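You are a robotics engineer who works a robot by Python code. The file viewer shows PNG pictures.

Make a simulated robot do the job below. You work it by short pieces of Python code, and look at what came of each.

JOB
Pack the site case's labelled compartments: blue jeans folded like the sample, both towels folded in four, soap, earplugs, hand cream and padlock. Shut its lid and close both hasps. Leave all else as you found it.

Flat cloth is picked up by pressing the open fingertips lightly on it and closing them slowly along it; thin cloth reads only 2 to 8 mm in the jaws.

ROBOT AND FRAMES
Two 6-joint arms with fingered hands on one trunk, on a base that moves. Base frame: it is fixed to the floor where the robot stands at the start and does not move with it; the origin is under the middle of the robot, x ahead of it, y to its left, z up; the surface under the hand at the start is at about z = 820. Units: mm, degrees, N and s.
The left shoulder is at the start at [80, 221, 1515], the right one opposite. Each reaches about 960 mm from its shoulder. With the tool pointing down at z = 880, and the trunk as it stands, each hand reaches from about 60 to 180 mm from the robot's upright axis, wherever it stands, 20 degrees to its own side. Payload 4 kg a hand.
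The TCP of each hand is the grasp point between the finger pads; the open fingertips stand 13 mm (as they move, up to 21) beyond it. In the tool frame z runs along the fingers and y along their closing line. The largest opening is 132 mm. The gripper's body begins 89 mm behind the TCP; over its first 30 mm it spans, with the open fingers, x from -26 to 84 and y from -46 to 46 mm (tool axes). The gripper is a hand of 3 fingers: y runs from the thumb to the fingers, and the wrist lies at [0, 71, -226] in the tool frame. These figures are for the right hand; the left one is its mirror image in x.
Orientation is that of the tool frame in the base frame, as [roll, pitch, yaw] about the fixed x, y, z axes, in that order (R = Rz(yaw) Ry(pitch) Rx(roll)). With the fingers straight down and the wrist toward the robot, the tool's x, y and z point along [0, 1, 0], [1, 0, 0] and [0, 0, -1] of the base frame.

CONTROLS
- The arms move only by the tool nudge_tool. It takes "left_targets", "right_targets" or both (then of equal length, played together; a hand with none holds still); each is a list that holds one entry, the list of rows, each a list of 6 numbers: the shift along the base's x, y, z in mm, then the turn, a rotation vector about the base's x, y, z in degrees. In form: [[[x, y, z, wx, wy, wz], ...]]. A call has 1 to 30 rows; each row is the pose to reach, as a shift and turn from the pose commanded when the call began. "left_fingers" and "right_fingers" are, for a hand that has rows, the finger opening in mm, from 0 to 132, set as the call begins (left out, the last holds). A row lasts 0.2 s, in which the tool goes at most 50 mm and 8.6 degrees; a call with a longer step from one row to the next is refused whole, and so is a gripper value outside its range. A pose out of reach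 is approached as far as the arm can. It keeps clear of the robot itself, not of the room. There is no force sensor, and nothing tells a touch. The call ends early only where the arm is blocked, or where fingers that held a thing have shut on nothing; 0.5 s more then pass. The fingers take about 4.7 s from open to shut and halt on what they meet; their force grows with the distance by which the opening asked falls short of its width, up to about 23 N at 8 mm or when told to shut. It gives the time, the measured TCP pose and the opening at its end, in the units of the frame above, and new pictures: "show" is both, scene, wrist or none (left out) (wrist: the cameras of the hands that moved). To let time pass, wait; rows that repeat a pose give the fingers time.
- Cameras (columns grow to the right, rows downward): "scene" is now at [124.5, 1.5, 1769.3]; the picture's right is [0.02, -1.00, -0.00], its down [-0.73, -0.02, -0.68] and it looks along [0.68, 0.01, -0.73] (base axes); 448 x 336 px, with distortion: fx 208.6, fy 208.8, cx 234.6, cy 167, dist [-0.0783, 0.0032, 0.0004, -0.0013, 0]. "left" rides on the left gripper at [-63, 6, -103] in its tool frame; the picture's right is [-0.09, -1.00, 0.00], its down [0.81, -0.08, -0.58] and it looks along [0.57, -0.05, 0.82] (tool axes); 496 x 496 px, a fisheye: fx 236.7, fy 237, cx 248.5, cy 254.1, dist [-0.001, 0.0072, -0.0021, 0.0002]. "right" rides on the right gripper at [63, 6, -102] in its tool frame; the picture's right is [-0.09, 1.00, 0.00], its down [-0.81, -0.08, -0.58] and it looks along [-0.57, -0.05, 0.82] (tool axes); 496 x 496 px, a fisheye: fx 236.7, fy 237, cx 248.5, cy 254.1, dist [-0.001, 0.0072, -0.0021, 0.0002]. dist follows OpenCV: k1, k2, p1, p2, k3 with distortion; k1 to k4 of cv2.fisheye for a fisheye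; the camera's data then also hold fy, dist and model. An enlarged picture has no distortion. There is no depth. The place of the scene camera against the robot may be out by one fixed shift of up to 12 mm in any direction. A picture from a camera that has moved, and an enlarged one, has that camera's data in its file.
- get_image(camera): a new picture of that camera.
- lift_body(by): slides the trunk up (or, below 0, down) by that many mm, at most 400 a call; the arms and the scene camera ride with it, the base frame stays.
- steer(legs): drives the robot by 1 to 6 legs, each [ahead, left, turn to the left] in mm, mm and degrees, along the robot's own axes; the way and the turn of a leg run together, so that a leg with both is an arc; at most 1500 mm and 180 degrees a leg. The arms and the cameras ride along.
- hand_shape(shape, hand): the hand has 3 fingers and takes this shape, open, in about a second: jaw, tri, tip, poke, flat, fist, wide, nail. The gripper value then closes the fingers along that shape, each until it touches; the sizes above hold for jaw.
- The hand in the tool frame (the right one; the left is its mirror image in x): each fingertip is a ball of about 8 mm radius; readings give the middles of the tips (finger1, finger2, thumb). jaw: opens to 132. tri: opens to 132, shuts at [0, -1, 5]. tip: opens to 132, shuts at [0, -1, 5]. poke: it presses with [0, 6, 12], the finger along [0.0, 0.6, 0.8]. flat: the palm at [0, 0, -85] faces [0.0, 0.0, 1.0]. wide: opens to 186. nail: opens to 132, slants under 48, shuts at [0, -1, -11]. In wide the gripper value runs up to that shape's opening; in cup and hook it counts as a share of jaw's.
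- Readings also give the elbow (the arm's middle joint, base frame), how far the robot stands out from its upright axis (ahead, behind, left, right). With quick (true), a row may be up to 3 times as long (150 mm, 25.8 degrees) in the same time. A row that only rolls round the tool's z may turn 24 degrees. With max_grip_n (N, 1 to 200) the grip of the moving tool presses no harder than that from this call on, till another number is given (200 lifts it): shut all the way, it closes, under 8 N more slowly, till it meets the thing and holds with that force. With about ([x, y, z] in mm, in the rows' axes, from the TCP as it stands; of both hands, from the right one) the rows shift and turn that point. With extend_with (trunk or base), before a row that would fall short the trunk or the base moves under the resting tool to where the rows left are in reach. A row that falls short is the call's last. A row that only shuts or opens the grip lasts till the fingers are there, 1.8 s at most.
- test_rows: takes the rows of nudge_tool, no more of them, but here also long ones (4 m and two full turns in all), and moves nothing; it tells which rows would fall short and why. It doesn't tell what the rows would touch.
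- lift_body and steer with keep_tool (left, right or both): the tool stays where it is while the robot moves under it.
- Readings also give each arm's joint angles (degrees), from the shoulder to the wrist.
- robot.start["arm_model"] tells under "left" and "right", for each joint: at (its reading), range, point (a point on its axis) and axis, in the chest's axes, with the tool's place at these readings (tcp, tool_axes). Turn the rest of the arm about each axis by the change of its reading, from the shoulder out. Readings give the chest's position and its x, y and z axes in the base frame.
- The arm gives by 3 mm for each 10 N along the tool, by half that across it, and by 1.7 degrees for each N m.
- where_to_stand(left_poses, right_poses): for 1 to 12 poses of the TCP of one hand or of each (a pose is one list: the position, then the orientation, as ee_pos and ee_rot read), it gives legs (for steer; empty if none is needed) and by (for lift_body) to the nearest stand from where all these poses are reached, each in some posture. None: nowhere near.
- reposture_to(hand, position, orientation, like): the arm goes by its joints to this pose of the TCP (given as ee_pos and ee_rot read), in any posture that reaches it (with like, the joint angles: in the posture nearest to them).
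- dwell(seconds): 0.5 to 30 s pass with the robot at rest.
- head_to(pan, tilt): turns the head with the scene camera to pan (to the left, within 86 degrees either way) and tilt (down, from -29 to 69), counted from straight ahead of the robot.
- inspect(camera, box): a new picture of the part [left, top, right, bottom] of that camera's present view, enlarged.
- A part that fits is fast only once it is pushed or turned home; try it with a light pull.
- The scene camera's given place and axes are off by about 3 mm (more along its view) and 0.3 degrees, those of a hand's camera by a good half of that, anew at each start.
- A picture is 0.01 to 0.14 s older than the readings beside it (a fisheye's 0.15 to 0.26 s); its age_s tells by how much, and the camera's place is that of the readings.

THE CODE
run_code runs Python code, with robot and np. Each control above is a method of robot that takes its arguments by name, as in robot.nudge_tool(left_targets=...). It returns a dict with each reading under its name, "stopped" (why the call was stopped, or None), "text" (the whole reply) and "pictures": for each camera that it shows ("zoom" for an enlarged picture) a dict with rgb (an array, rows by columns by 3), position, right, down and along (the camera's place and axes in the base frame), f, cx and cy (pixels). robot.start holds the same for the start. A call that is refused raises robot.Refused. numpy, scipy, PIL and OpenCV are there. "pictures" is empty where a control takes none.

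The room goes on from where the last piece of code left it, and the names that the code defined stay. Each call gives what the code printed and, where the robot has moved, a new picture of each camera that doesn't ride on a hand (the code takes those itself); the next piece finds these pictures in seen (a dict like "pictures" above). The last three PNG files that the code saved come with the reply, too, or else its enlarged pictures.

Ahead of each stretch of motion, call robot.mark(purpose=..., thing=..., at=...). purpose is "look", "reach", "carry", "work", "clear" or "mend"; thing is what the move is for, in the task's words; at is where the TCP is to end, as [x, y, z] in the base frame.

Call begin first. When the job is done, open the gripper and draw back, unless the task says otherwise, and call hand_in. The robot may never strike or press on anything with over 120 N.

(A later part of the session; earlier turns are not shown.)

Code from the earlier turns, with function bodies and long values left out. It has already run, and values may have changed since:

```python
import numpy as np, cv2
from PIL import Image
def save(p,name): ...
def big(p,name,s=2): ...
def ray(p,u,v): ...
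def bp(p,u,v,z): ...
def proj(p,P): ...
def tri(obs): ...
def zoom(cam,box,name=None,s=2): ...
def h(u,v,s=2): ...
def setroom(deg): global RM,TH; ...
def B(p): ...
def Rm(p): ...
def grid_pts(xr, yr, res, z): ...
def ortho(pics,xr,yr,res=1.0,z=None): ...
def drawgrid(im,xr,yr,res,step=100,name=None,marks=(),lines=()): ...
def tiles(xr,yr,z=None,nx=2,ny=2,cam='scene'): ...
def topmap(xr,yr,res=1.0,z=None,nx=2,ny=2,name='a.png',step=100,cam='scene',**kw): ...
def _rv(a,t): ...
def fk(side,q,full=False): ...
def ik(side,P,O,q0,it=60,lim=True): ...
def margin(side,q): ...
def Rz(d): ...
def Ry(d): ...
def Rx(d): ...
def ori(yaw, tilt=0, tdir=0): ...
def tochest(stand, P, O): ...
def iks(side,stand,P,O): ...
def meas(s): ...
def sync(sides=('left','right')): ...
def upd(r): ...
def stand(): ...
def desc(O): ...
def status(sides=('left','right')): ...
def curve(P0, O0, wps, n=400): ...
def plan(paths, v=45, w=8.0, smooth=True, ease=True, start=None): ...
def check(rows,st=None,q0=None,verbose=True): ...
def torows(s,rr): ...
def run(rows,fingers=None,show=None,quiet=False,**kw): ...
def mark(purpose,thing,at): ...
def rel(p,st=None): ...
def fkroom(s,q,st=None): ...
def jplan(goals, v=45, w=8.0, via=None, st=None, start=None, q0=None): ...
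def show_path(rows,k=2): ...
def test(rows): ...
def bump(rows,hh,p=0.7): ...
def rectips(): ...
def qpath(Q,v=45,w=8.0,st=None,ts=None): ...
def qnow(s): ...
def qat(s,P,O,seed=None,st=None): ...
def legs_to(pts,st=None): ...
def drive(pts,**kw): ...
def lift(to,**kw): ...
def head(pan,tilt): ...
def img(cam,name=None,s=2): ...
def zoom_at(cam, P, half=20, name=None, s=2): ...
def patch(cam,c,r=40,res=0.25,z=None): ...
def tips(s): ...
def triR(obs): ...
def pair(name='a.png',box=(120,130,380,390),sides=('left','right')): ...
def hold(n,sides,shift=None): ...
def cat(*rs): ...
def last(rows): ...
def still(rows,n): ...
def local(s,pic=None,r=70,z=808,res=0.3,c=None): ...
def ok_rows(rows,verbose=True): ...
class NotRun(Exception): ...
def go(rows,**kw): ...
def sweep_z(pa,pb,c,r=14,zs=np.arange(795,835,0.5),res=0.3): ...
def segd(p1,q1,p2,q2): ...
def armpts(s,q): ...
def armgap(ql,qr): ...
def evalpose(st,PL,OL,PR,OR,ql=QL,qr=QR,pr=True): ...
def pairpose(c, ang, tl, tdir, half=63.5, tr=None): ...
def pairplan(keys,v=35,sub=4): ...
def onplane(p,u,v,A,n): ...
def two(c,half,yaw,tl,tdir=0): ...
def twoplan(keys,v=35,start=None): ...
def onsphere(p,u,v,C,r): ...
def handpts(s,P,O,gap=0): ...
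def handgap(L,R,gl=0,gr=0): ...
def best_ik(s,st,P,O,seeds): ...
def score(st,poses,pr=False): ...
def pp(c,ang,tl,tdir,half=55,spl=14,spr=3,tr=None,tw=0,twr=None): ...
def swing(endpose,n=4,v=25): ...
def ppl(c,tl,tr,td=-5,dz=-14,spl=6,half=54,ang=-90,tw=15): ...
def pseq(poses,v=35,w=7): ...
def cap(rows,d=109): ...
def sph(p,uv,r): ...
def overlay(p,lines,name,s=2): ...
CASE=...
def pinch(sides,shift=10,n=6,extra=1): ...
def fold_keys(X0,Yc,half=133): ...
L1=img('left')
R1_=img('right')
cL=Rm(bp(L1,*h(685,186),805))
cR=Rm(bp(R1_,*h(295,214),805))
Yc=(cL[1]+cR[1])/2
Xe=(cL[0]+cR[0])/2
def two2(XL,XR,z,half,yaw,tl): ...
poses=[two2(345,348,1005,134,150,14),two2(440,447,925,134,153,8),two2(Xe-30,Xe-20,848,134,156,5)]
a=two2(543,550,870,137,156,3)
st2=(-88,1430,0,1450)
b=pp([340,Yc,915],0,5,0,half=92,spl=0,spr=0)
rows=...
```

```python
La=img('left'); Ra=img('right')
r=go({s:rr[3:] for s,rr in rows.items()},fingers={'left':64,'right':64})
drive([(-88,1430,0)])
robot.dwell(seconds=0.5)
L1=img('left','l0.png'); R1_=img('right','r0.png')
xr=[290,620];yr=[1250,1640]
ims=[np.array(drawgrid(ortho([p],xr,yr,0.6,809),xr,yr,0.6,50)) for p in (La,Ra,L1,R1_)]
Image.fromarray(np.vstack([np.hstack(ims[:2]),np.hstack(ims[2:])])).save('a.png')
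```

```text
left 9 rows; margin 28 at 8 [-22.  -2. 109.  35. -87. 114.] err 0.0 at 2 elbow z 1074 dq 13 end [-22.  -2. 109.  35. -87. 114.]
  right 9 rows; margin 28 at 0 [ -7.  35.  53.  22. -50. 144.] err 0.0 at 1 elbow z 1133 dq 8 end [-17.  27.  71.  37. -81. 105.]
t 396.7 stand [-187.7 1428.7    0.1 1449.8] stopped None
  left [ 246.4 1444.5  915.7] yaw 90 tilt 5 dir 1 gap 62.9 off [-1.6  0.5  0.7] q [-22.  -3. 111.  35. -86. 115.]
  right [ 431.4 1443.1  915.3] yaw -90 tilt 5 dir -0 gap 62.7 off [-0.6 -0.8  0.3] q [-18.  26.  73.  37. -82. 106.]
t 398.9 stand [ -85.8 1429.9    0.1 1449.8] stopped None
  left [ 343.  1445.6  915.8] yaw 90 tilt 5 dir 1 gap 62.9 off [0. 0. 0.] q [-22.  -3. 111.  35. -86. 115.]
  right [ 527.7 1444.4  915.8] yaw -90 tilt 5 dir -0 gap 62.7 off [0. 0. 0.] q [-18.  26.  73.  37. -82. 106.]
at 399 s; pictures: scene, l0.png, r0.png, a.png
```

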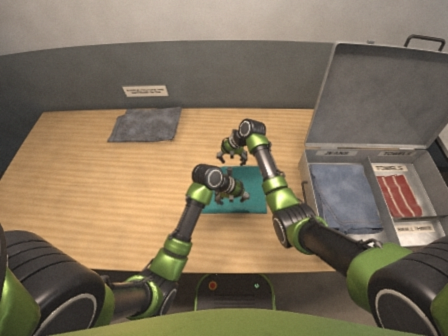

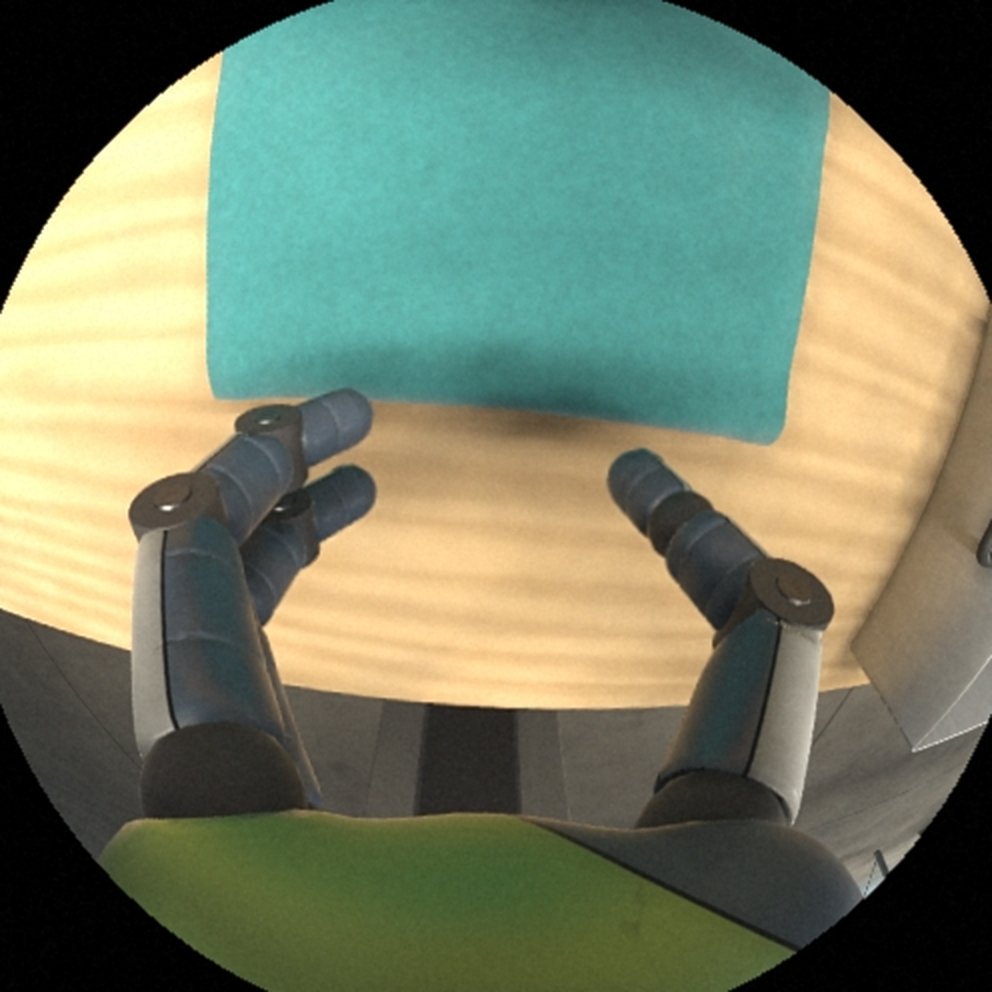

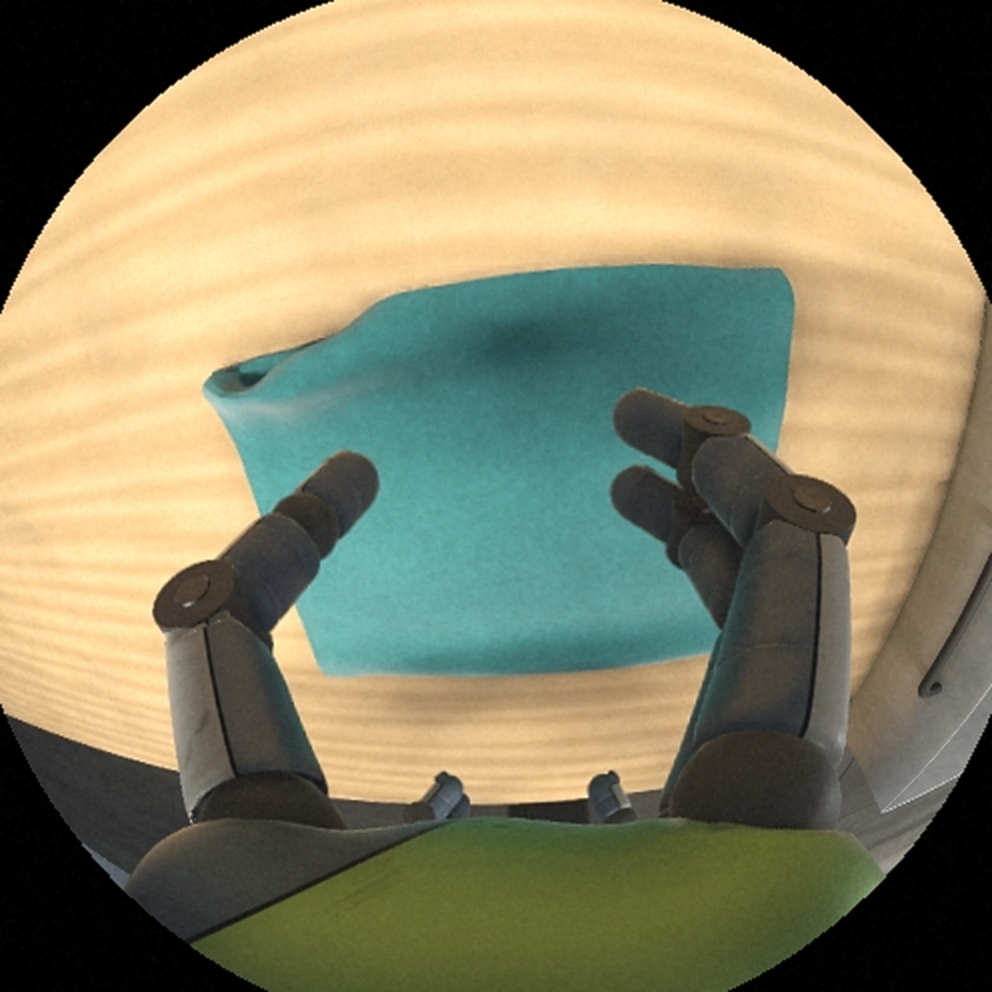

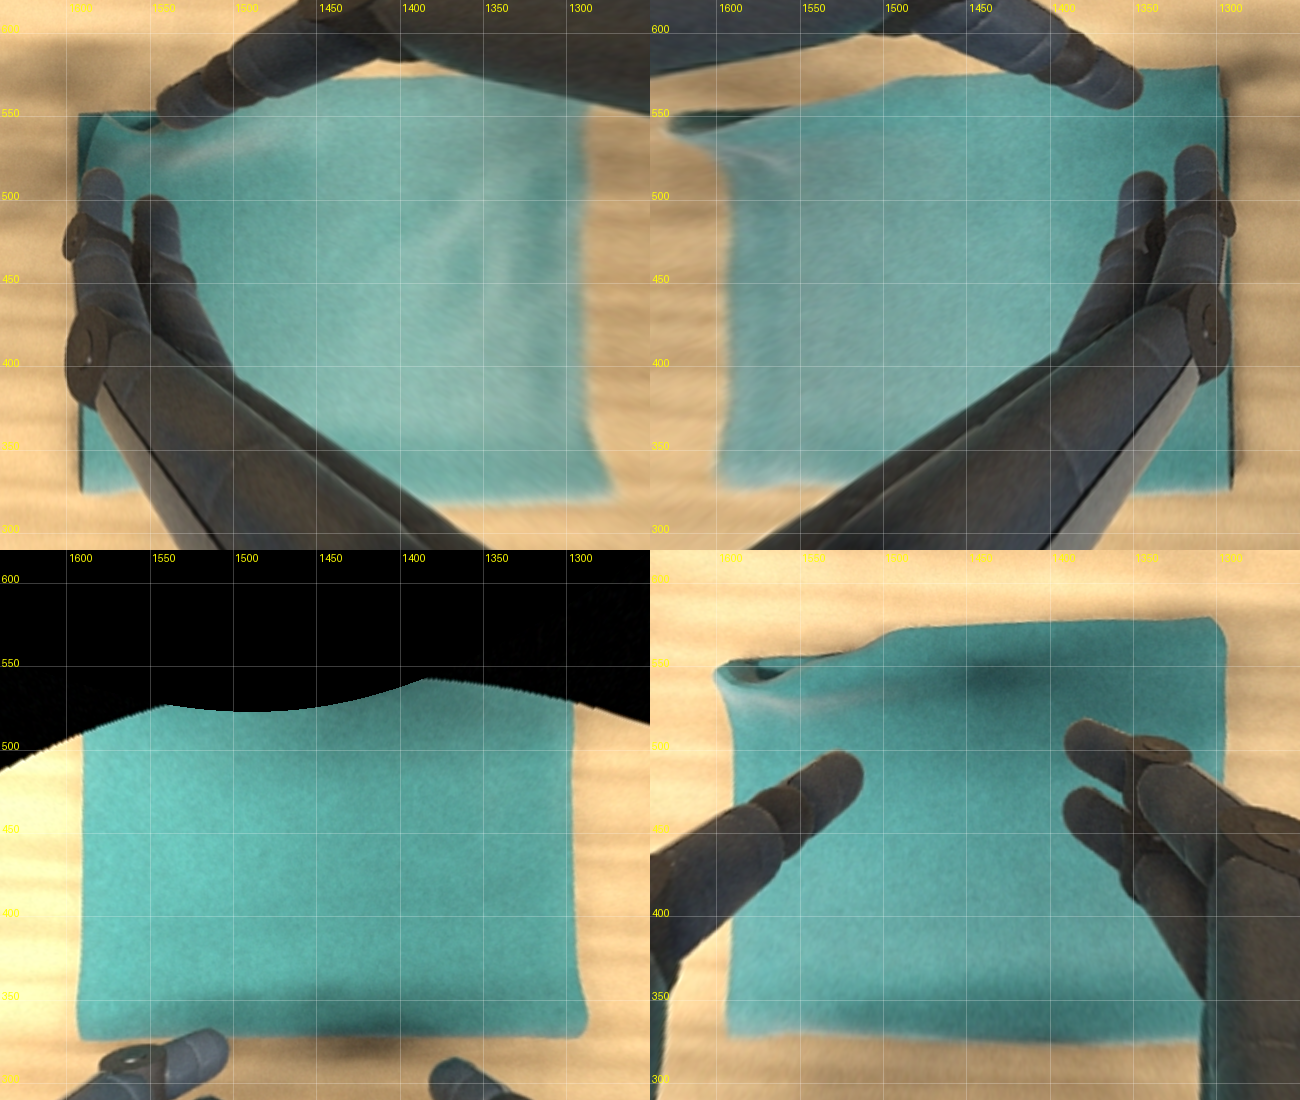

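```python
mark('reach','teal towel',[353,1443,819])
rows=pseq([pp([441,1443,850],0,0,0,half=88,spl=0,spr=0),pp([441,1443,818.5],0,0,0,half=88,spl=0,spr=0)],v=[30,14])
r=go(rows); print(tips('left').round(1),tips('right').round(1))
pair('a.png',(110,110,390,390));
```

```text
hand gap 53 spacing 176 180
  left 5 rows; margin 31 at 0 [-22.  -2. 104.  36. -84. 113.] err 0.0 at 0 elbow z 1074 dq 7 end [-21.   1.  90.  38. -78. 107.]
  right 5 rows; margin 37 at 0 [-17.  27.  65.  38. -78. 103.] err 0.0 at 0 elbow z 1134 dq 8 end [-17.  33.  44.  41. -69.  95.]
t 401.0 stand [ -85.7 1430.     0.1 1450. ] stopped None
  left [ 353.1 1443.   819.9] yaw 90 tilt 0 dir 63 gap 62.9 off [ 0.1 -0.   1.4] q [-21.   1.  91.  38. -78. 107.]
  right [ 529.3 1443.1  819.9] yaw -90 tilt 0 dir -64 gap 62.9 off [0.3 0.1 1.4] q [-17.  32.  46.  41. -70.  95.]
[[ 365.5 1481.9  815.4]
 [ 341.4 1481.5  815.7]
 [ 352.4 1403.1  815.7]] [[ 541.5 1404.5  815.2]
 [ 517.8 1403.8  815.3]
 [ 529.3 1484.   814.5]]
at 401 s; pictures: scene, a.png
```

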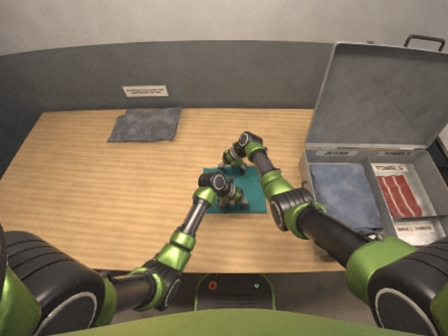

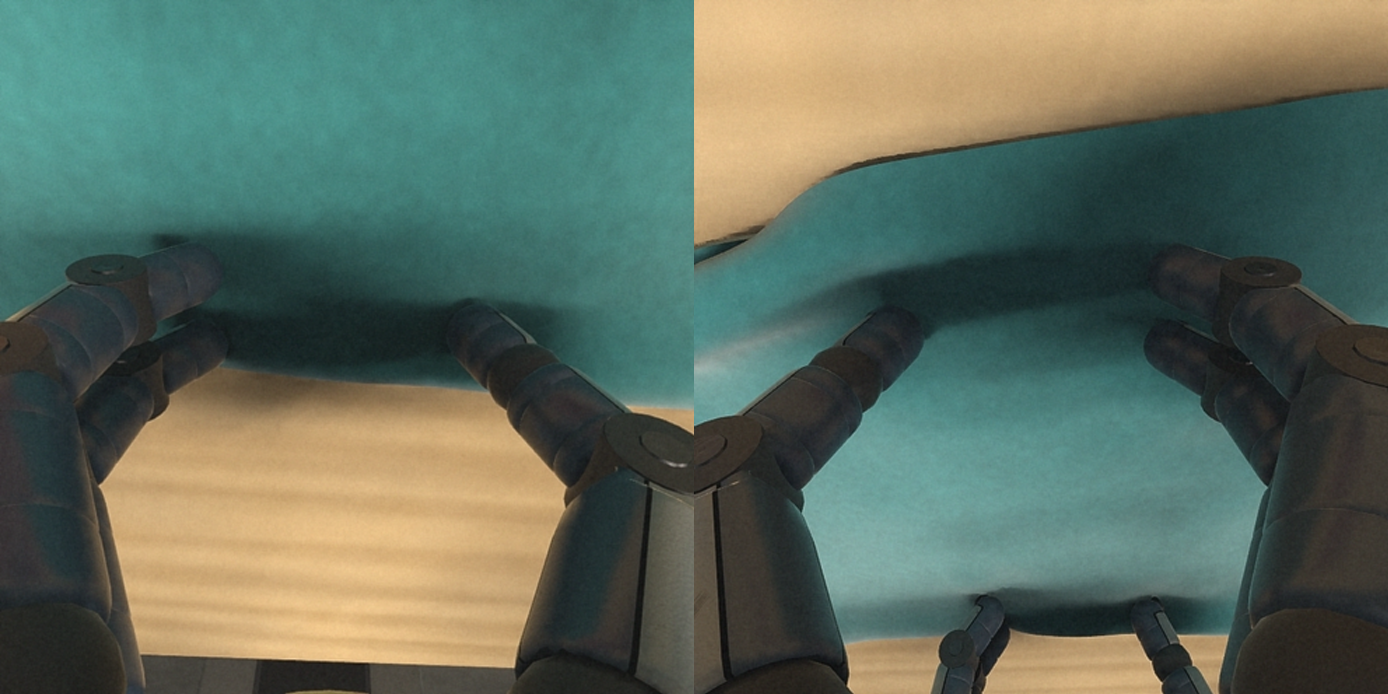

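```python
mark('work','teal towel',[353,1443,870])
r=run(hold(11,['left','right']),fingers={'left':0,'right':0})
pair('a.png',(110,110,390,390))
r=run(hold(3,['left','right'],{'left':[0,0,50],'right':[0,0,50]}))
pair('b.png',(90,90,410,410)); zoom('scene',[190,145,280,225],'z0.png');
```

```text
t 406.4 stand [ -85.7 1430.     0.1 1449.9] stopped None
  left [ 353.6 1443.1  819.7] yaw 90 tilt 0 dir 63 gap 8.8 off [0.6 0.1 1.2] q [-21.   1.  91.  38. -78. 107.]
  right [ 529.6 1442.6  819.6] yaw -90 tilt 0 dir -45 gap 6.2 off [ 0.6 -0.4  1.1] q [-17.  32.  46.  41. -70.  95.]
t 408.0 stand [ -85.7 1430.     0.1 1449.8] stopped None
  left [ 353.2 1443.5  868. ] yaw 90 tilt 0 dir 90 gap 8.8 off [ 0.2  0.5 -0.5] q [-21.   1.  99.  37. -84. 112.]
  right [ 528.7 1443.1  868.6] yaw -90 tilt 0 dir -90 gap 6.2 off [-0.3  0.1  0.1] q [-17.  30.  59.  39. -78. 102.]
at 408 s; pictures: scene, a.png, b.png, z0.png
```

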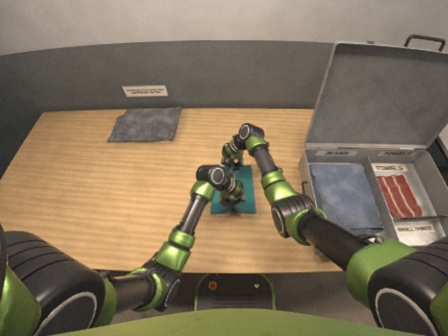

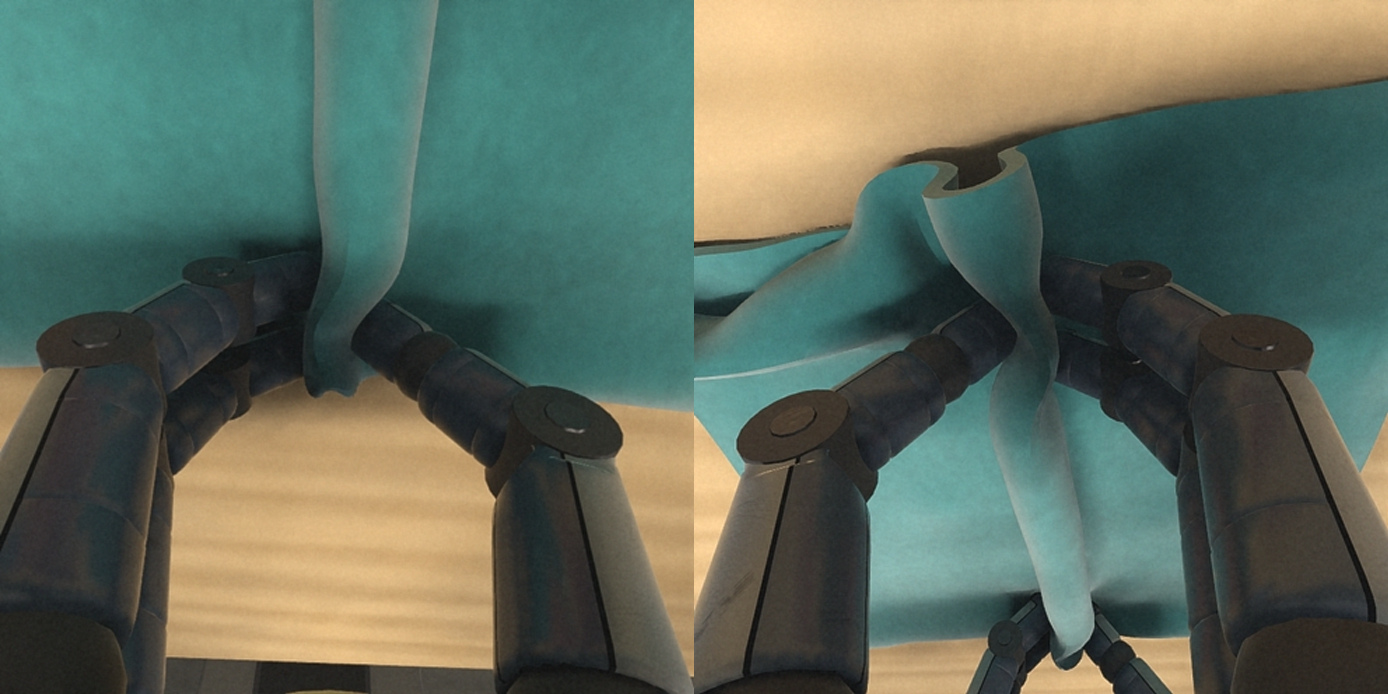

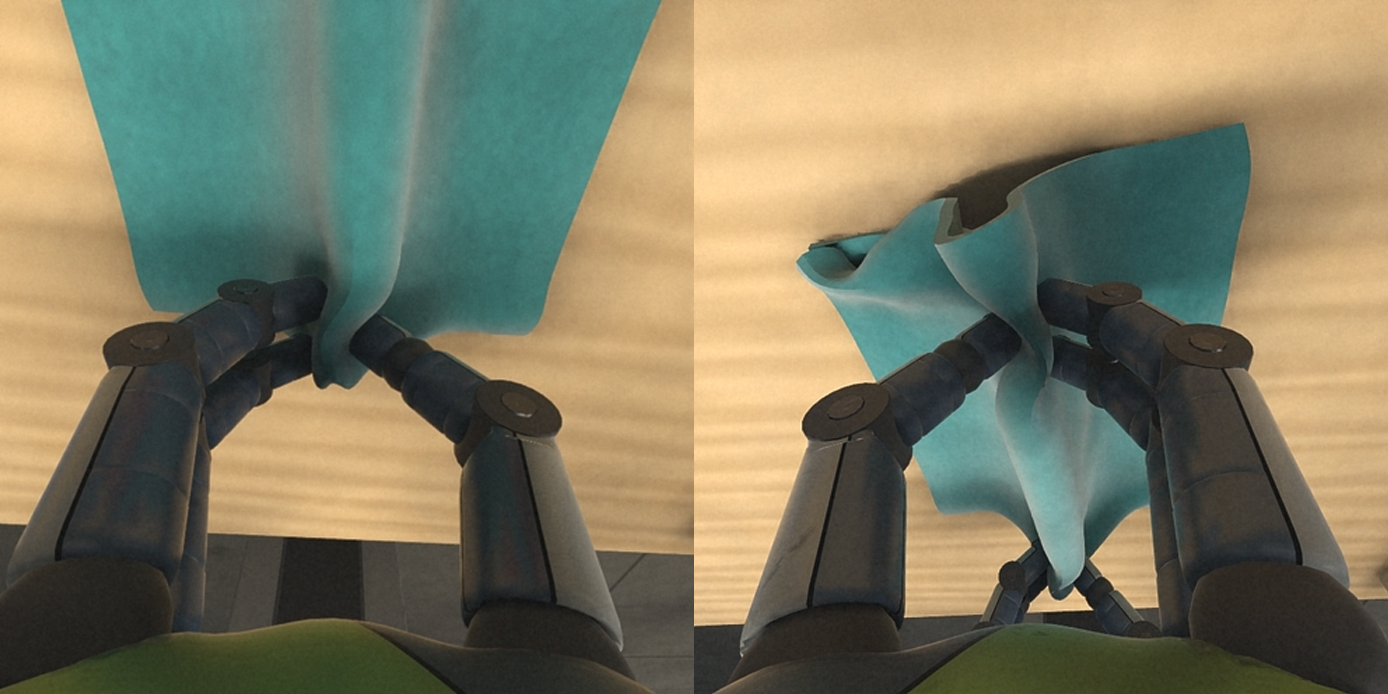

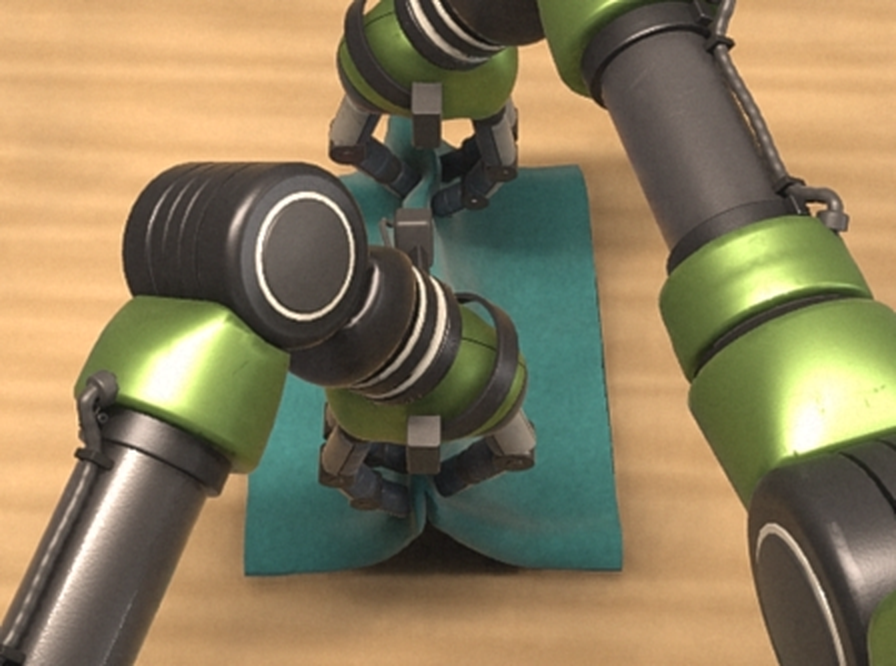

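```python
def pb(c,tl=0,td=0,half=88): return pp(c,0,tl,td,half=half,spl=0,spr=0)
for st_ in [(-130,650,0,1450),(-130,700,0,1450),(-110,700,0,1450),(-130,700,0,1400)]:
    print(st_); score(st_,[pb([420,700,1085],15),pb([420,725,935],10),pb([420,600,835],10)],True)
mark('carry','teal towel',[365,1435,1085])
rows=pseq([pb([441,1443,960],4),pb([455,1435,1085],15)],v=35)
r=go(rows)
pair('b.png',(60,90,440,470)); zoom('scene',[190,125,280,225],'z0.png');
```

```text
(-130, 650, 0, 1450)
[ 332.  700. 1085.] [ -17.    6.  130.   35. -106.  121.] [-22.  32.  90.  32. -92. 116.] gap 131
[332. 725. 935.] [-12.  -3. 113.  37. -91. 106.] [-23.  30.  67.  34. -74. 107.] gap 167
[332. 600. 835.] [-30.   3.  90.  32. -66. 111.] [-11.  25.  59.  40. -71.  88.] gap 160
(-130, 700, 0, 1450)
[ 332.  700. 1085.] [ -25.    8.  127.   31. -102.  125.] [-17.  30.  94.  34. -96. 113.] gap 118
[332. 725. 935.] [-20.  -1. 111.  34. -86. 112.] [-19.  27.  73.  35. -79. 105.] gap 155
[332. 600. 835.] [-36.   7.  85.  30. -63. 116.] [ -5.  24.  62.  40. -75.  85.] gap 149
(-110, 700, 0, 1450)
[ 332.  700. 1085.] [ -26.    6.  130.   30. -102.  126.] [-17.  27.  99.  34. -97. 115.] gap 118
[332. 725. 935.] [-21.  -4. 114.  34. -86. 113.] [-19.  24.  78.  35. -80. 106.] gap 155
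[332. 600. 835.] [-38.   4.  88.  29. -62. 117.] [ -6.  20.  67.  40. -77.  86.] gap 147
(-130, 700, 0, 1400)
[ 332.  700. 1085.] [ -25.   14.  130.   32. -110.  130.] [ -17.   33.   97.   35. -101.  117.] gap 113
[332. 725. 935.] [-20.   2. 117.  34. -93. 116.] [-19.  28.  79.  35. -85. 109.] gap 146
[332. 600. 835.] [-36.   7.  93.  28. -70. 120.] [ -5.  23.  72.  39. -82.  91.] gap 136
hand gap 39 spacing 176 176
  left 7 rows; margin 12 at 6 [ -25.    7.  129.   31. -103.  125.] err 0.0 at 1 elbow z 1076 dq 5 end [ -25.    7.  129.   31. -103.  125.]
  right 7 rows; margin 19 at 6 [-17.  28.  96.  34. -96. 114.] err 0.0 at 0 elbow z 1132 dq 7 end [-17.  28.  96.  34. -96. 114.]
t 410.2 stand [ -85.7 1430.     0.1 1449.8] stopped None
  left [ 368.2 1434.8 1084.2] yaw 90 tilt 15 dir 0 gap 8.8 off [ 1.2 -0.2 -0.8] q [ -25.    7.  129.   31. -103.  125.]
  right [ 543.  1435.  1085.2] yaw -90 tilt 15 dir -0 gap 6.4 off [ 0.  -0.   0.2] q [-18.  29.  97.  34. -96. 115.]
at 411 s; pictures: scene, b.png, z0.png
```

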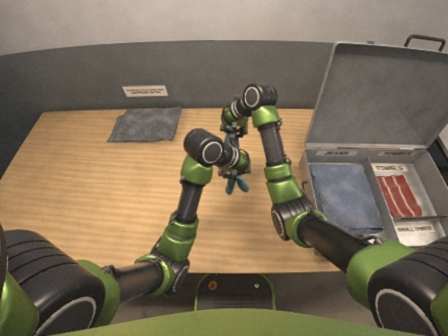

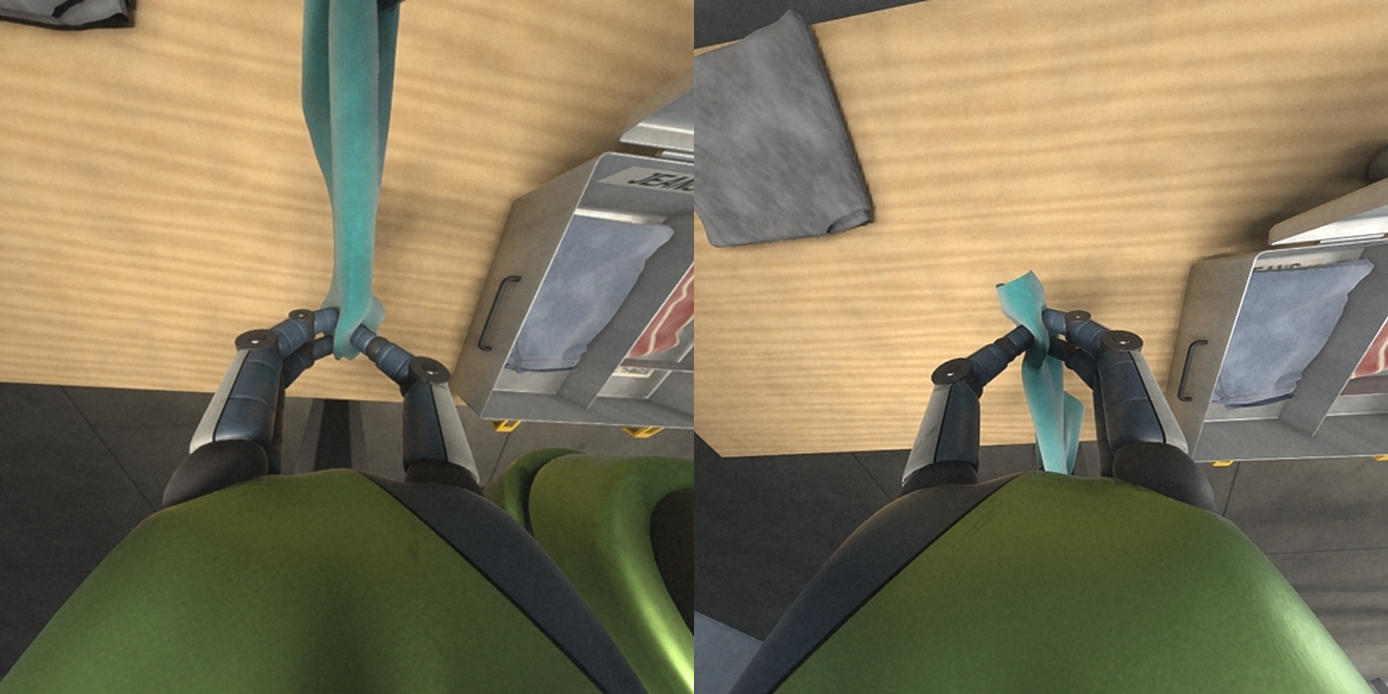

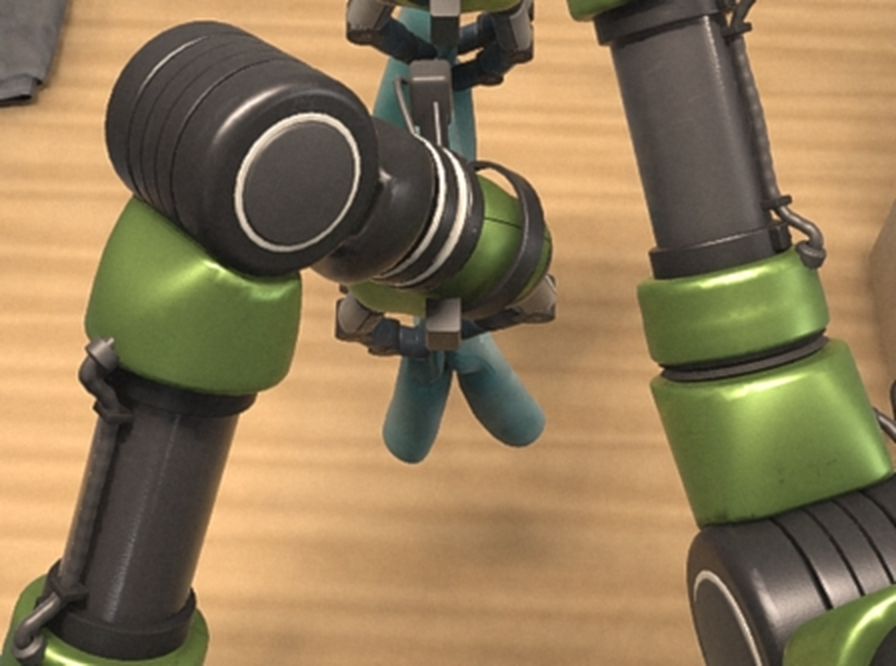

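```python
mark('carry','teal towel',[320,735,1085])
drive([(-138,1250,0),(-138,730,0)])
robot.dwell(seconds=0.5)
S=img('scene'); L1=img('left'); R1_=img('right')
overlay(S,CASE,'s0.png'); overlay(L1,CASE,'l0.png'); overlay(R1_,CASE,'r0.png');
```

```text
t 415.4 stand [-143.3  728.8   -1.1 1449.8] stopped None
  left [ 310.5  728.1 1084.1] yaw 89 tilt 15 dir -1 gap 8.8 off [0. 0. 0.] q [ -25.    7.  129.   31. -103.  125.]
  right [ 485.4  725.5 1084.9] yaw -91 tilt 15 dir -1 gap 6.4 off [0. 0. 0.] q [-18.  29.  96.  34. -96. 115.]
at 416 s; pictures: scene, s0.png, l0.png, r0.png
```

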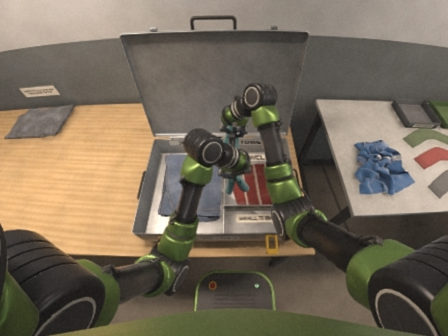

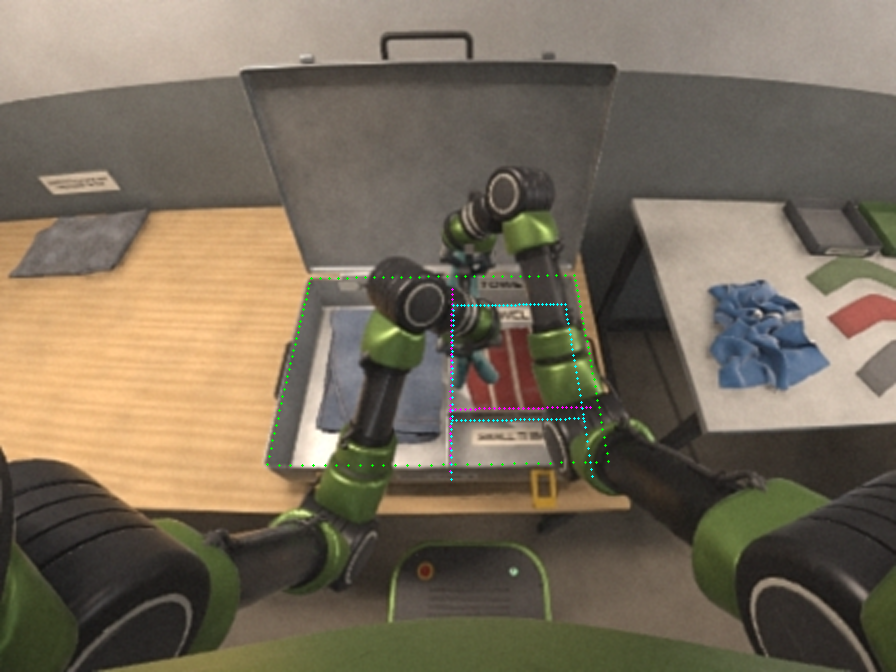

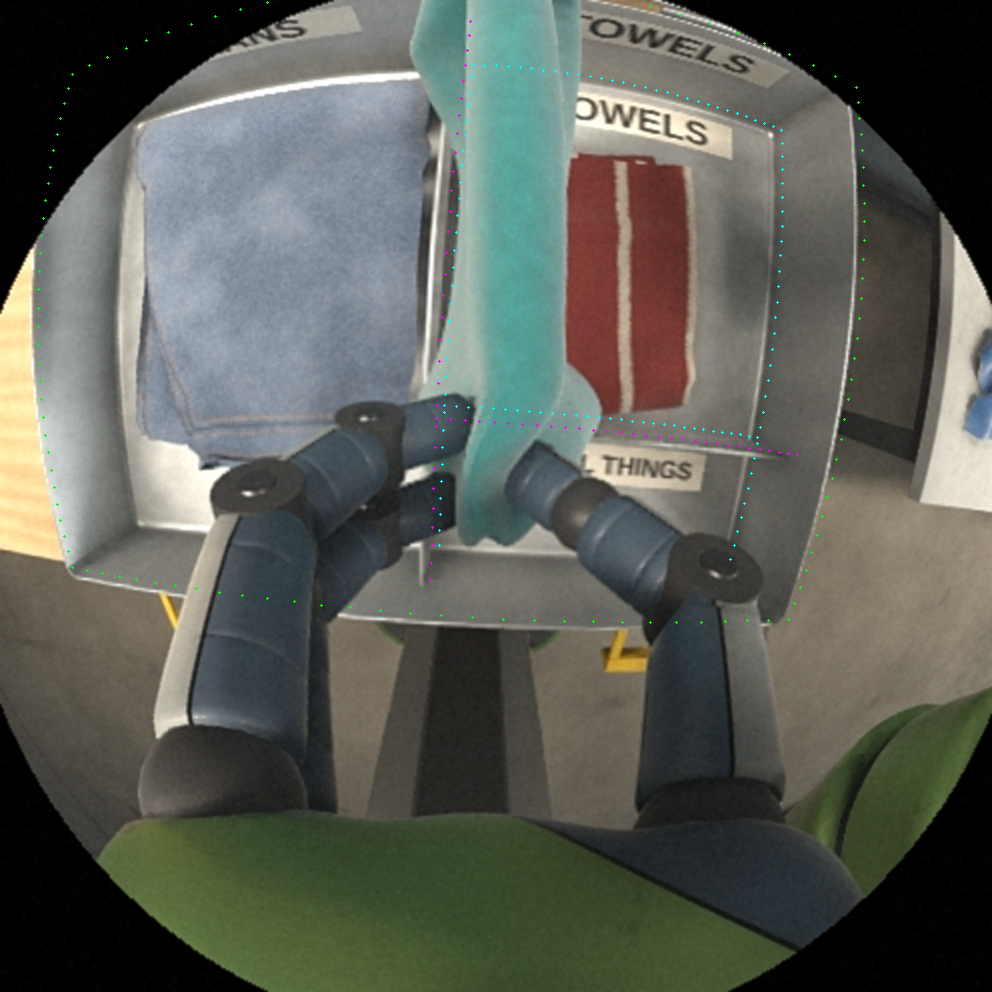

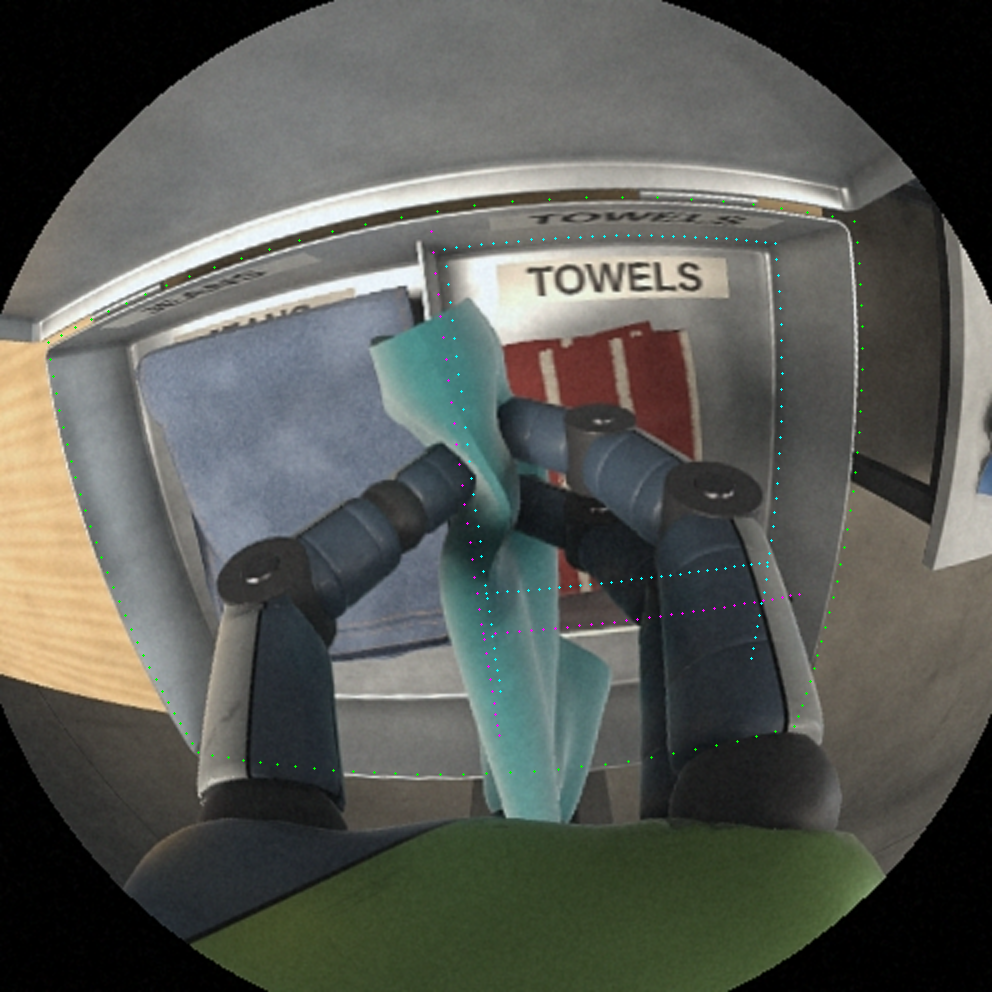

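```python
P,e=triR([(L1,*h(598,420)),(R1_,*h(610,680))]); print('near corner',P.round(),e)
poses=[pb([428,740,960],14),pb([428,728,922],14),pb([428,682,907],14,10),pb([428,635,872],15,20),pb([428,606,842],16,25)]
print(score(stand(),poses,True))
mark('carry','teal towel',[340,606,842])
rows=pseq(poses,v=[35,22,22,22,18])
r=go(rows)
L1=img('left','l0.png'); R1_=img('right','r0.png'); zoom('scene',[215,140,305,220],'z0.png');
```

```text
near corner [312. 675. 968.] [0.1, 0.1]
[340. 740. 960.] [-21.   1. 113.  32. -86. 112.] [-18.  29.  74.  35. -79. 102.] gap 147
[340. 728. 922.] [-22.   0. 107.  32. -79. 110.] [-17.  28.  69.  36. -75.  98.] gap 152
[340. 682. 907.] [-30.   4. 101.  27. -75. 116.] [-11.  26.  70.  41. -77.  92.] gap 144
[340. 635. 872.] [-36.   8.  90.  22. -68. 120.] [ -5.  25.  64.  46. -76.  83.] gap 139
[340. 606. 842.] [-40.  11.  81.  19. -62. 121.] [ -1.  25.  58.  49. -75.  75.] gap 136
(np.float64(25.150982416737367), np.float64(136.4749164807411))
hand gap 39 spacing 175 176
  left 13 rows; margin 18 at 0 [-22.   4. 124.  31. -97. 120.] err 0.0 at 0 elbow z 1075 dq 6 end [-40.  11.  81.  19. -62. 121.]
  right 13 rows; margin 25 at 0 [-18.  28.  89.  34. -90. 111.] err 0.0 at 0 elbow z 1126 dq 8 end [ -1.  25.  58.  49. -75.  75.]
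t 419.3 stand [-143.3  728.8   -1.1 1449.8] stopped None
  left [339.9 606.1 842.3] yaw 91 tilt 16 dir 26 gap 8.8 off [-0.1  0.1  0.3] q [-40.  12.  81.  19. -62. 122.]
  right [515.7 605.7 842.3] yaw -89 tilt 16 dir 24 gap 6.6 off [-0.3 -0.3  0.3] q [ -1.  24.  60.  49. -75.  75.]
at 419 s; pictures: scene, l0.png, r0.png, z0.png
```

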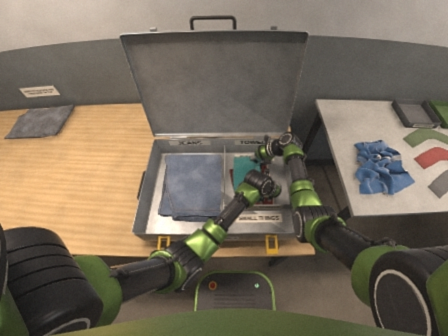

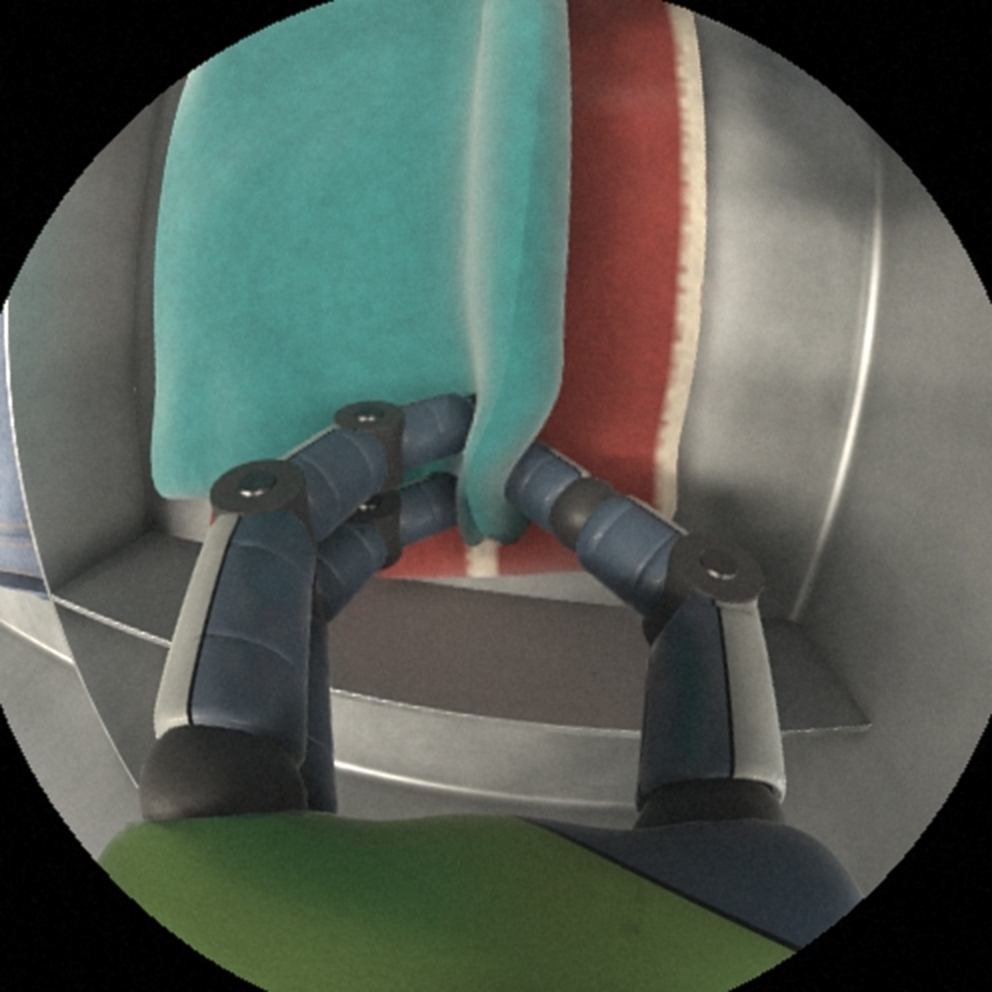

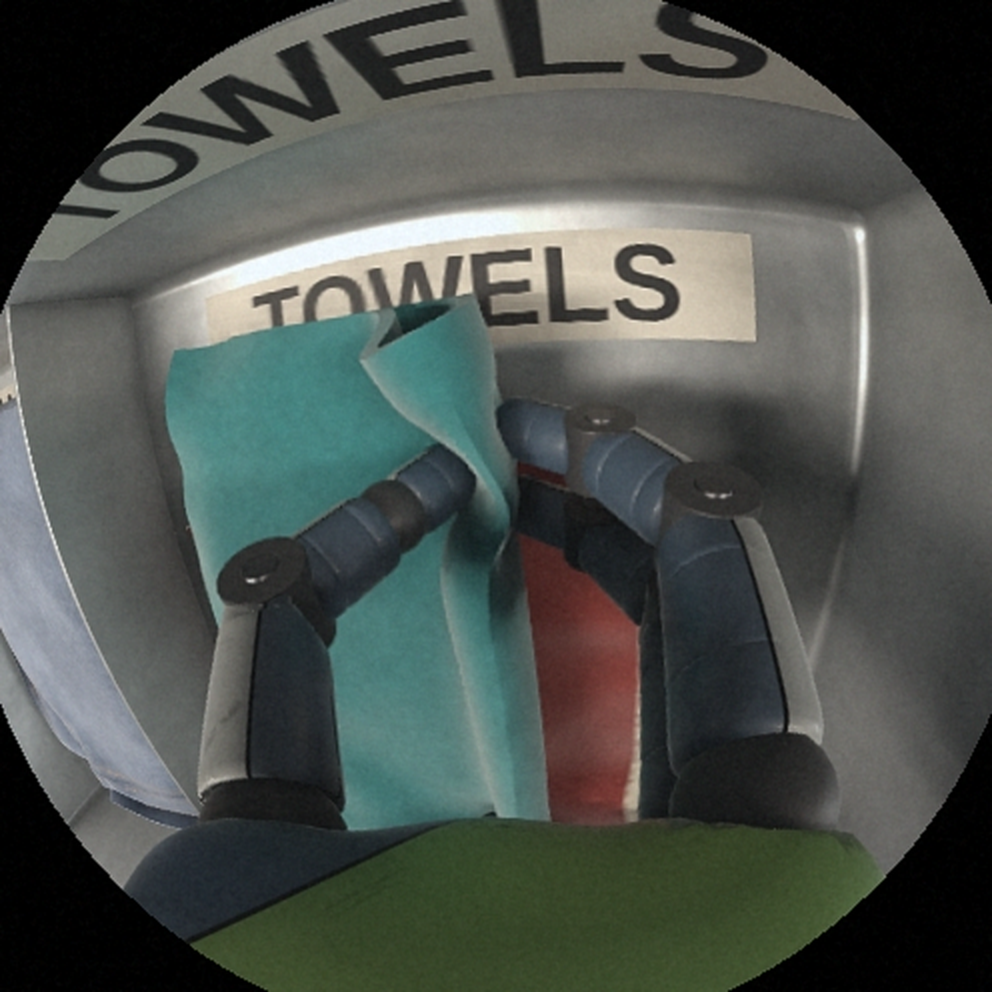

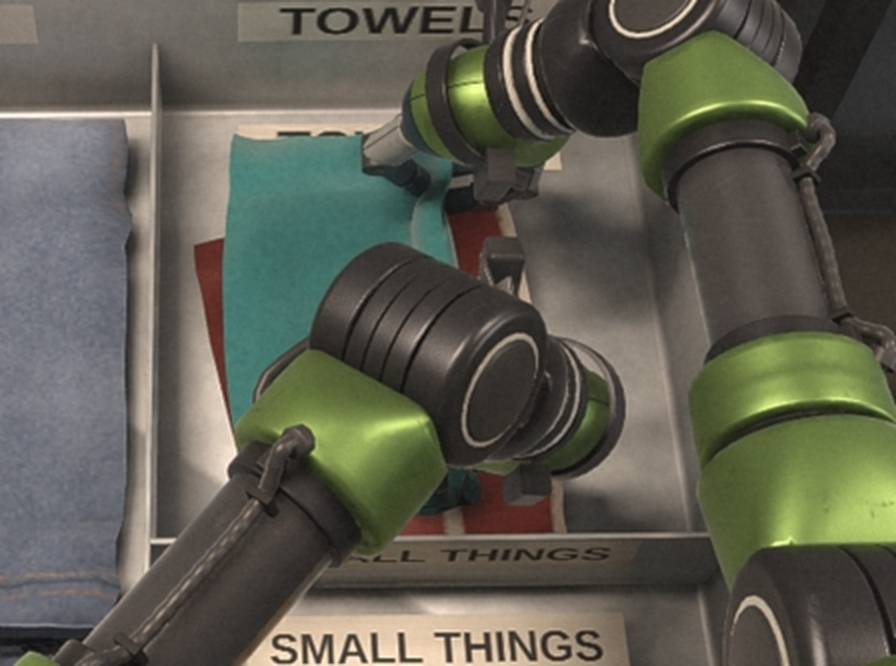

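```python
mark('clear','teal towel',[340,800,1040])
r=run(hold(6,['left','right'],{'left':[0,-24,6],'right':[0,-24,6]}),fingers={'left':42,'right':42})
a=pb([428,572,905],15,15)
rows=plan({'left':[a[0],(np.array([330,720,1030.]),ori(95,18,-5))],'right':[a[1],(np.array([480,470,1040.]),ori(-100,15,0))]},v=[20,40])
r=go(rows)
L1=img('left','l0.png'); zoom('scene',[215,140,305,220],'z0.png');
```

```text
t 421.7 stand [-143.3  728.8   -1.1 1449.8] stopped None
  left [340.1 583.1 848.1] yaw 91 tilt 16 dir 25 gap 42.5 off [0.1 1.1 0.1] q [-42.  14.  79.  18. -61. 124.]
  right [515.6 582.9 847.8] yaw -89 tilt 16 dir 25 gap 42.7 off [-0.4  0.9 -0.2] q [  2.  25.  61.  49. -78.  75.]
  left 10 rows; margin 24 at 9 [-25.   1. 123.  28. -87. 123.] err 0.0 at 9 elbow z 1076 dq 6 end [-25.   1. 123.  28. -87. 123.]
  right 10 rows; margin 13 at 9 [  11.   22.   98.   44. -102.   99.] err 0.0 at 9 elbow z 1116 dq 4 end [  11.   22.   98.   44. -102.   99.]
t 424.3 stand [-143.4  728.8   -1.1 1449.8] stopped None
  left [ 329.5  721.2 1029.9] yaw 94 tilt 18 dir -6 gap 42.2 off [-0.5  1.2 -0.1] q [-25.   2. 124.  28. -87. 122.]
  right [ 480.1  471.3 1039.7] yaw -100 tilt 15 dir -0 gap 42.7 off [ 0.1  1.3 -0.3] q [  12.   22.   99.   44. -103.   99.]
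at 424 s; pictures: scene, l0.png, z0.png
```

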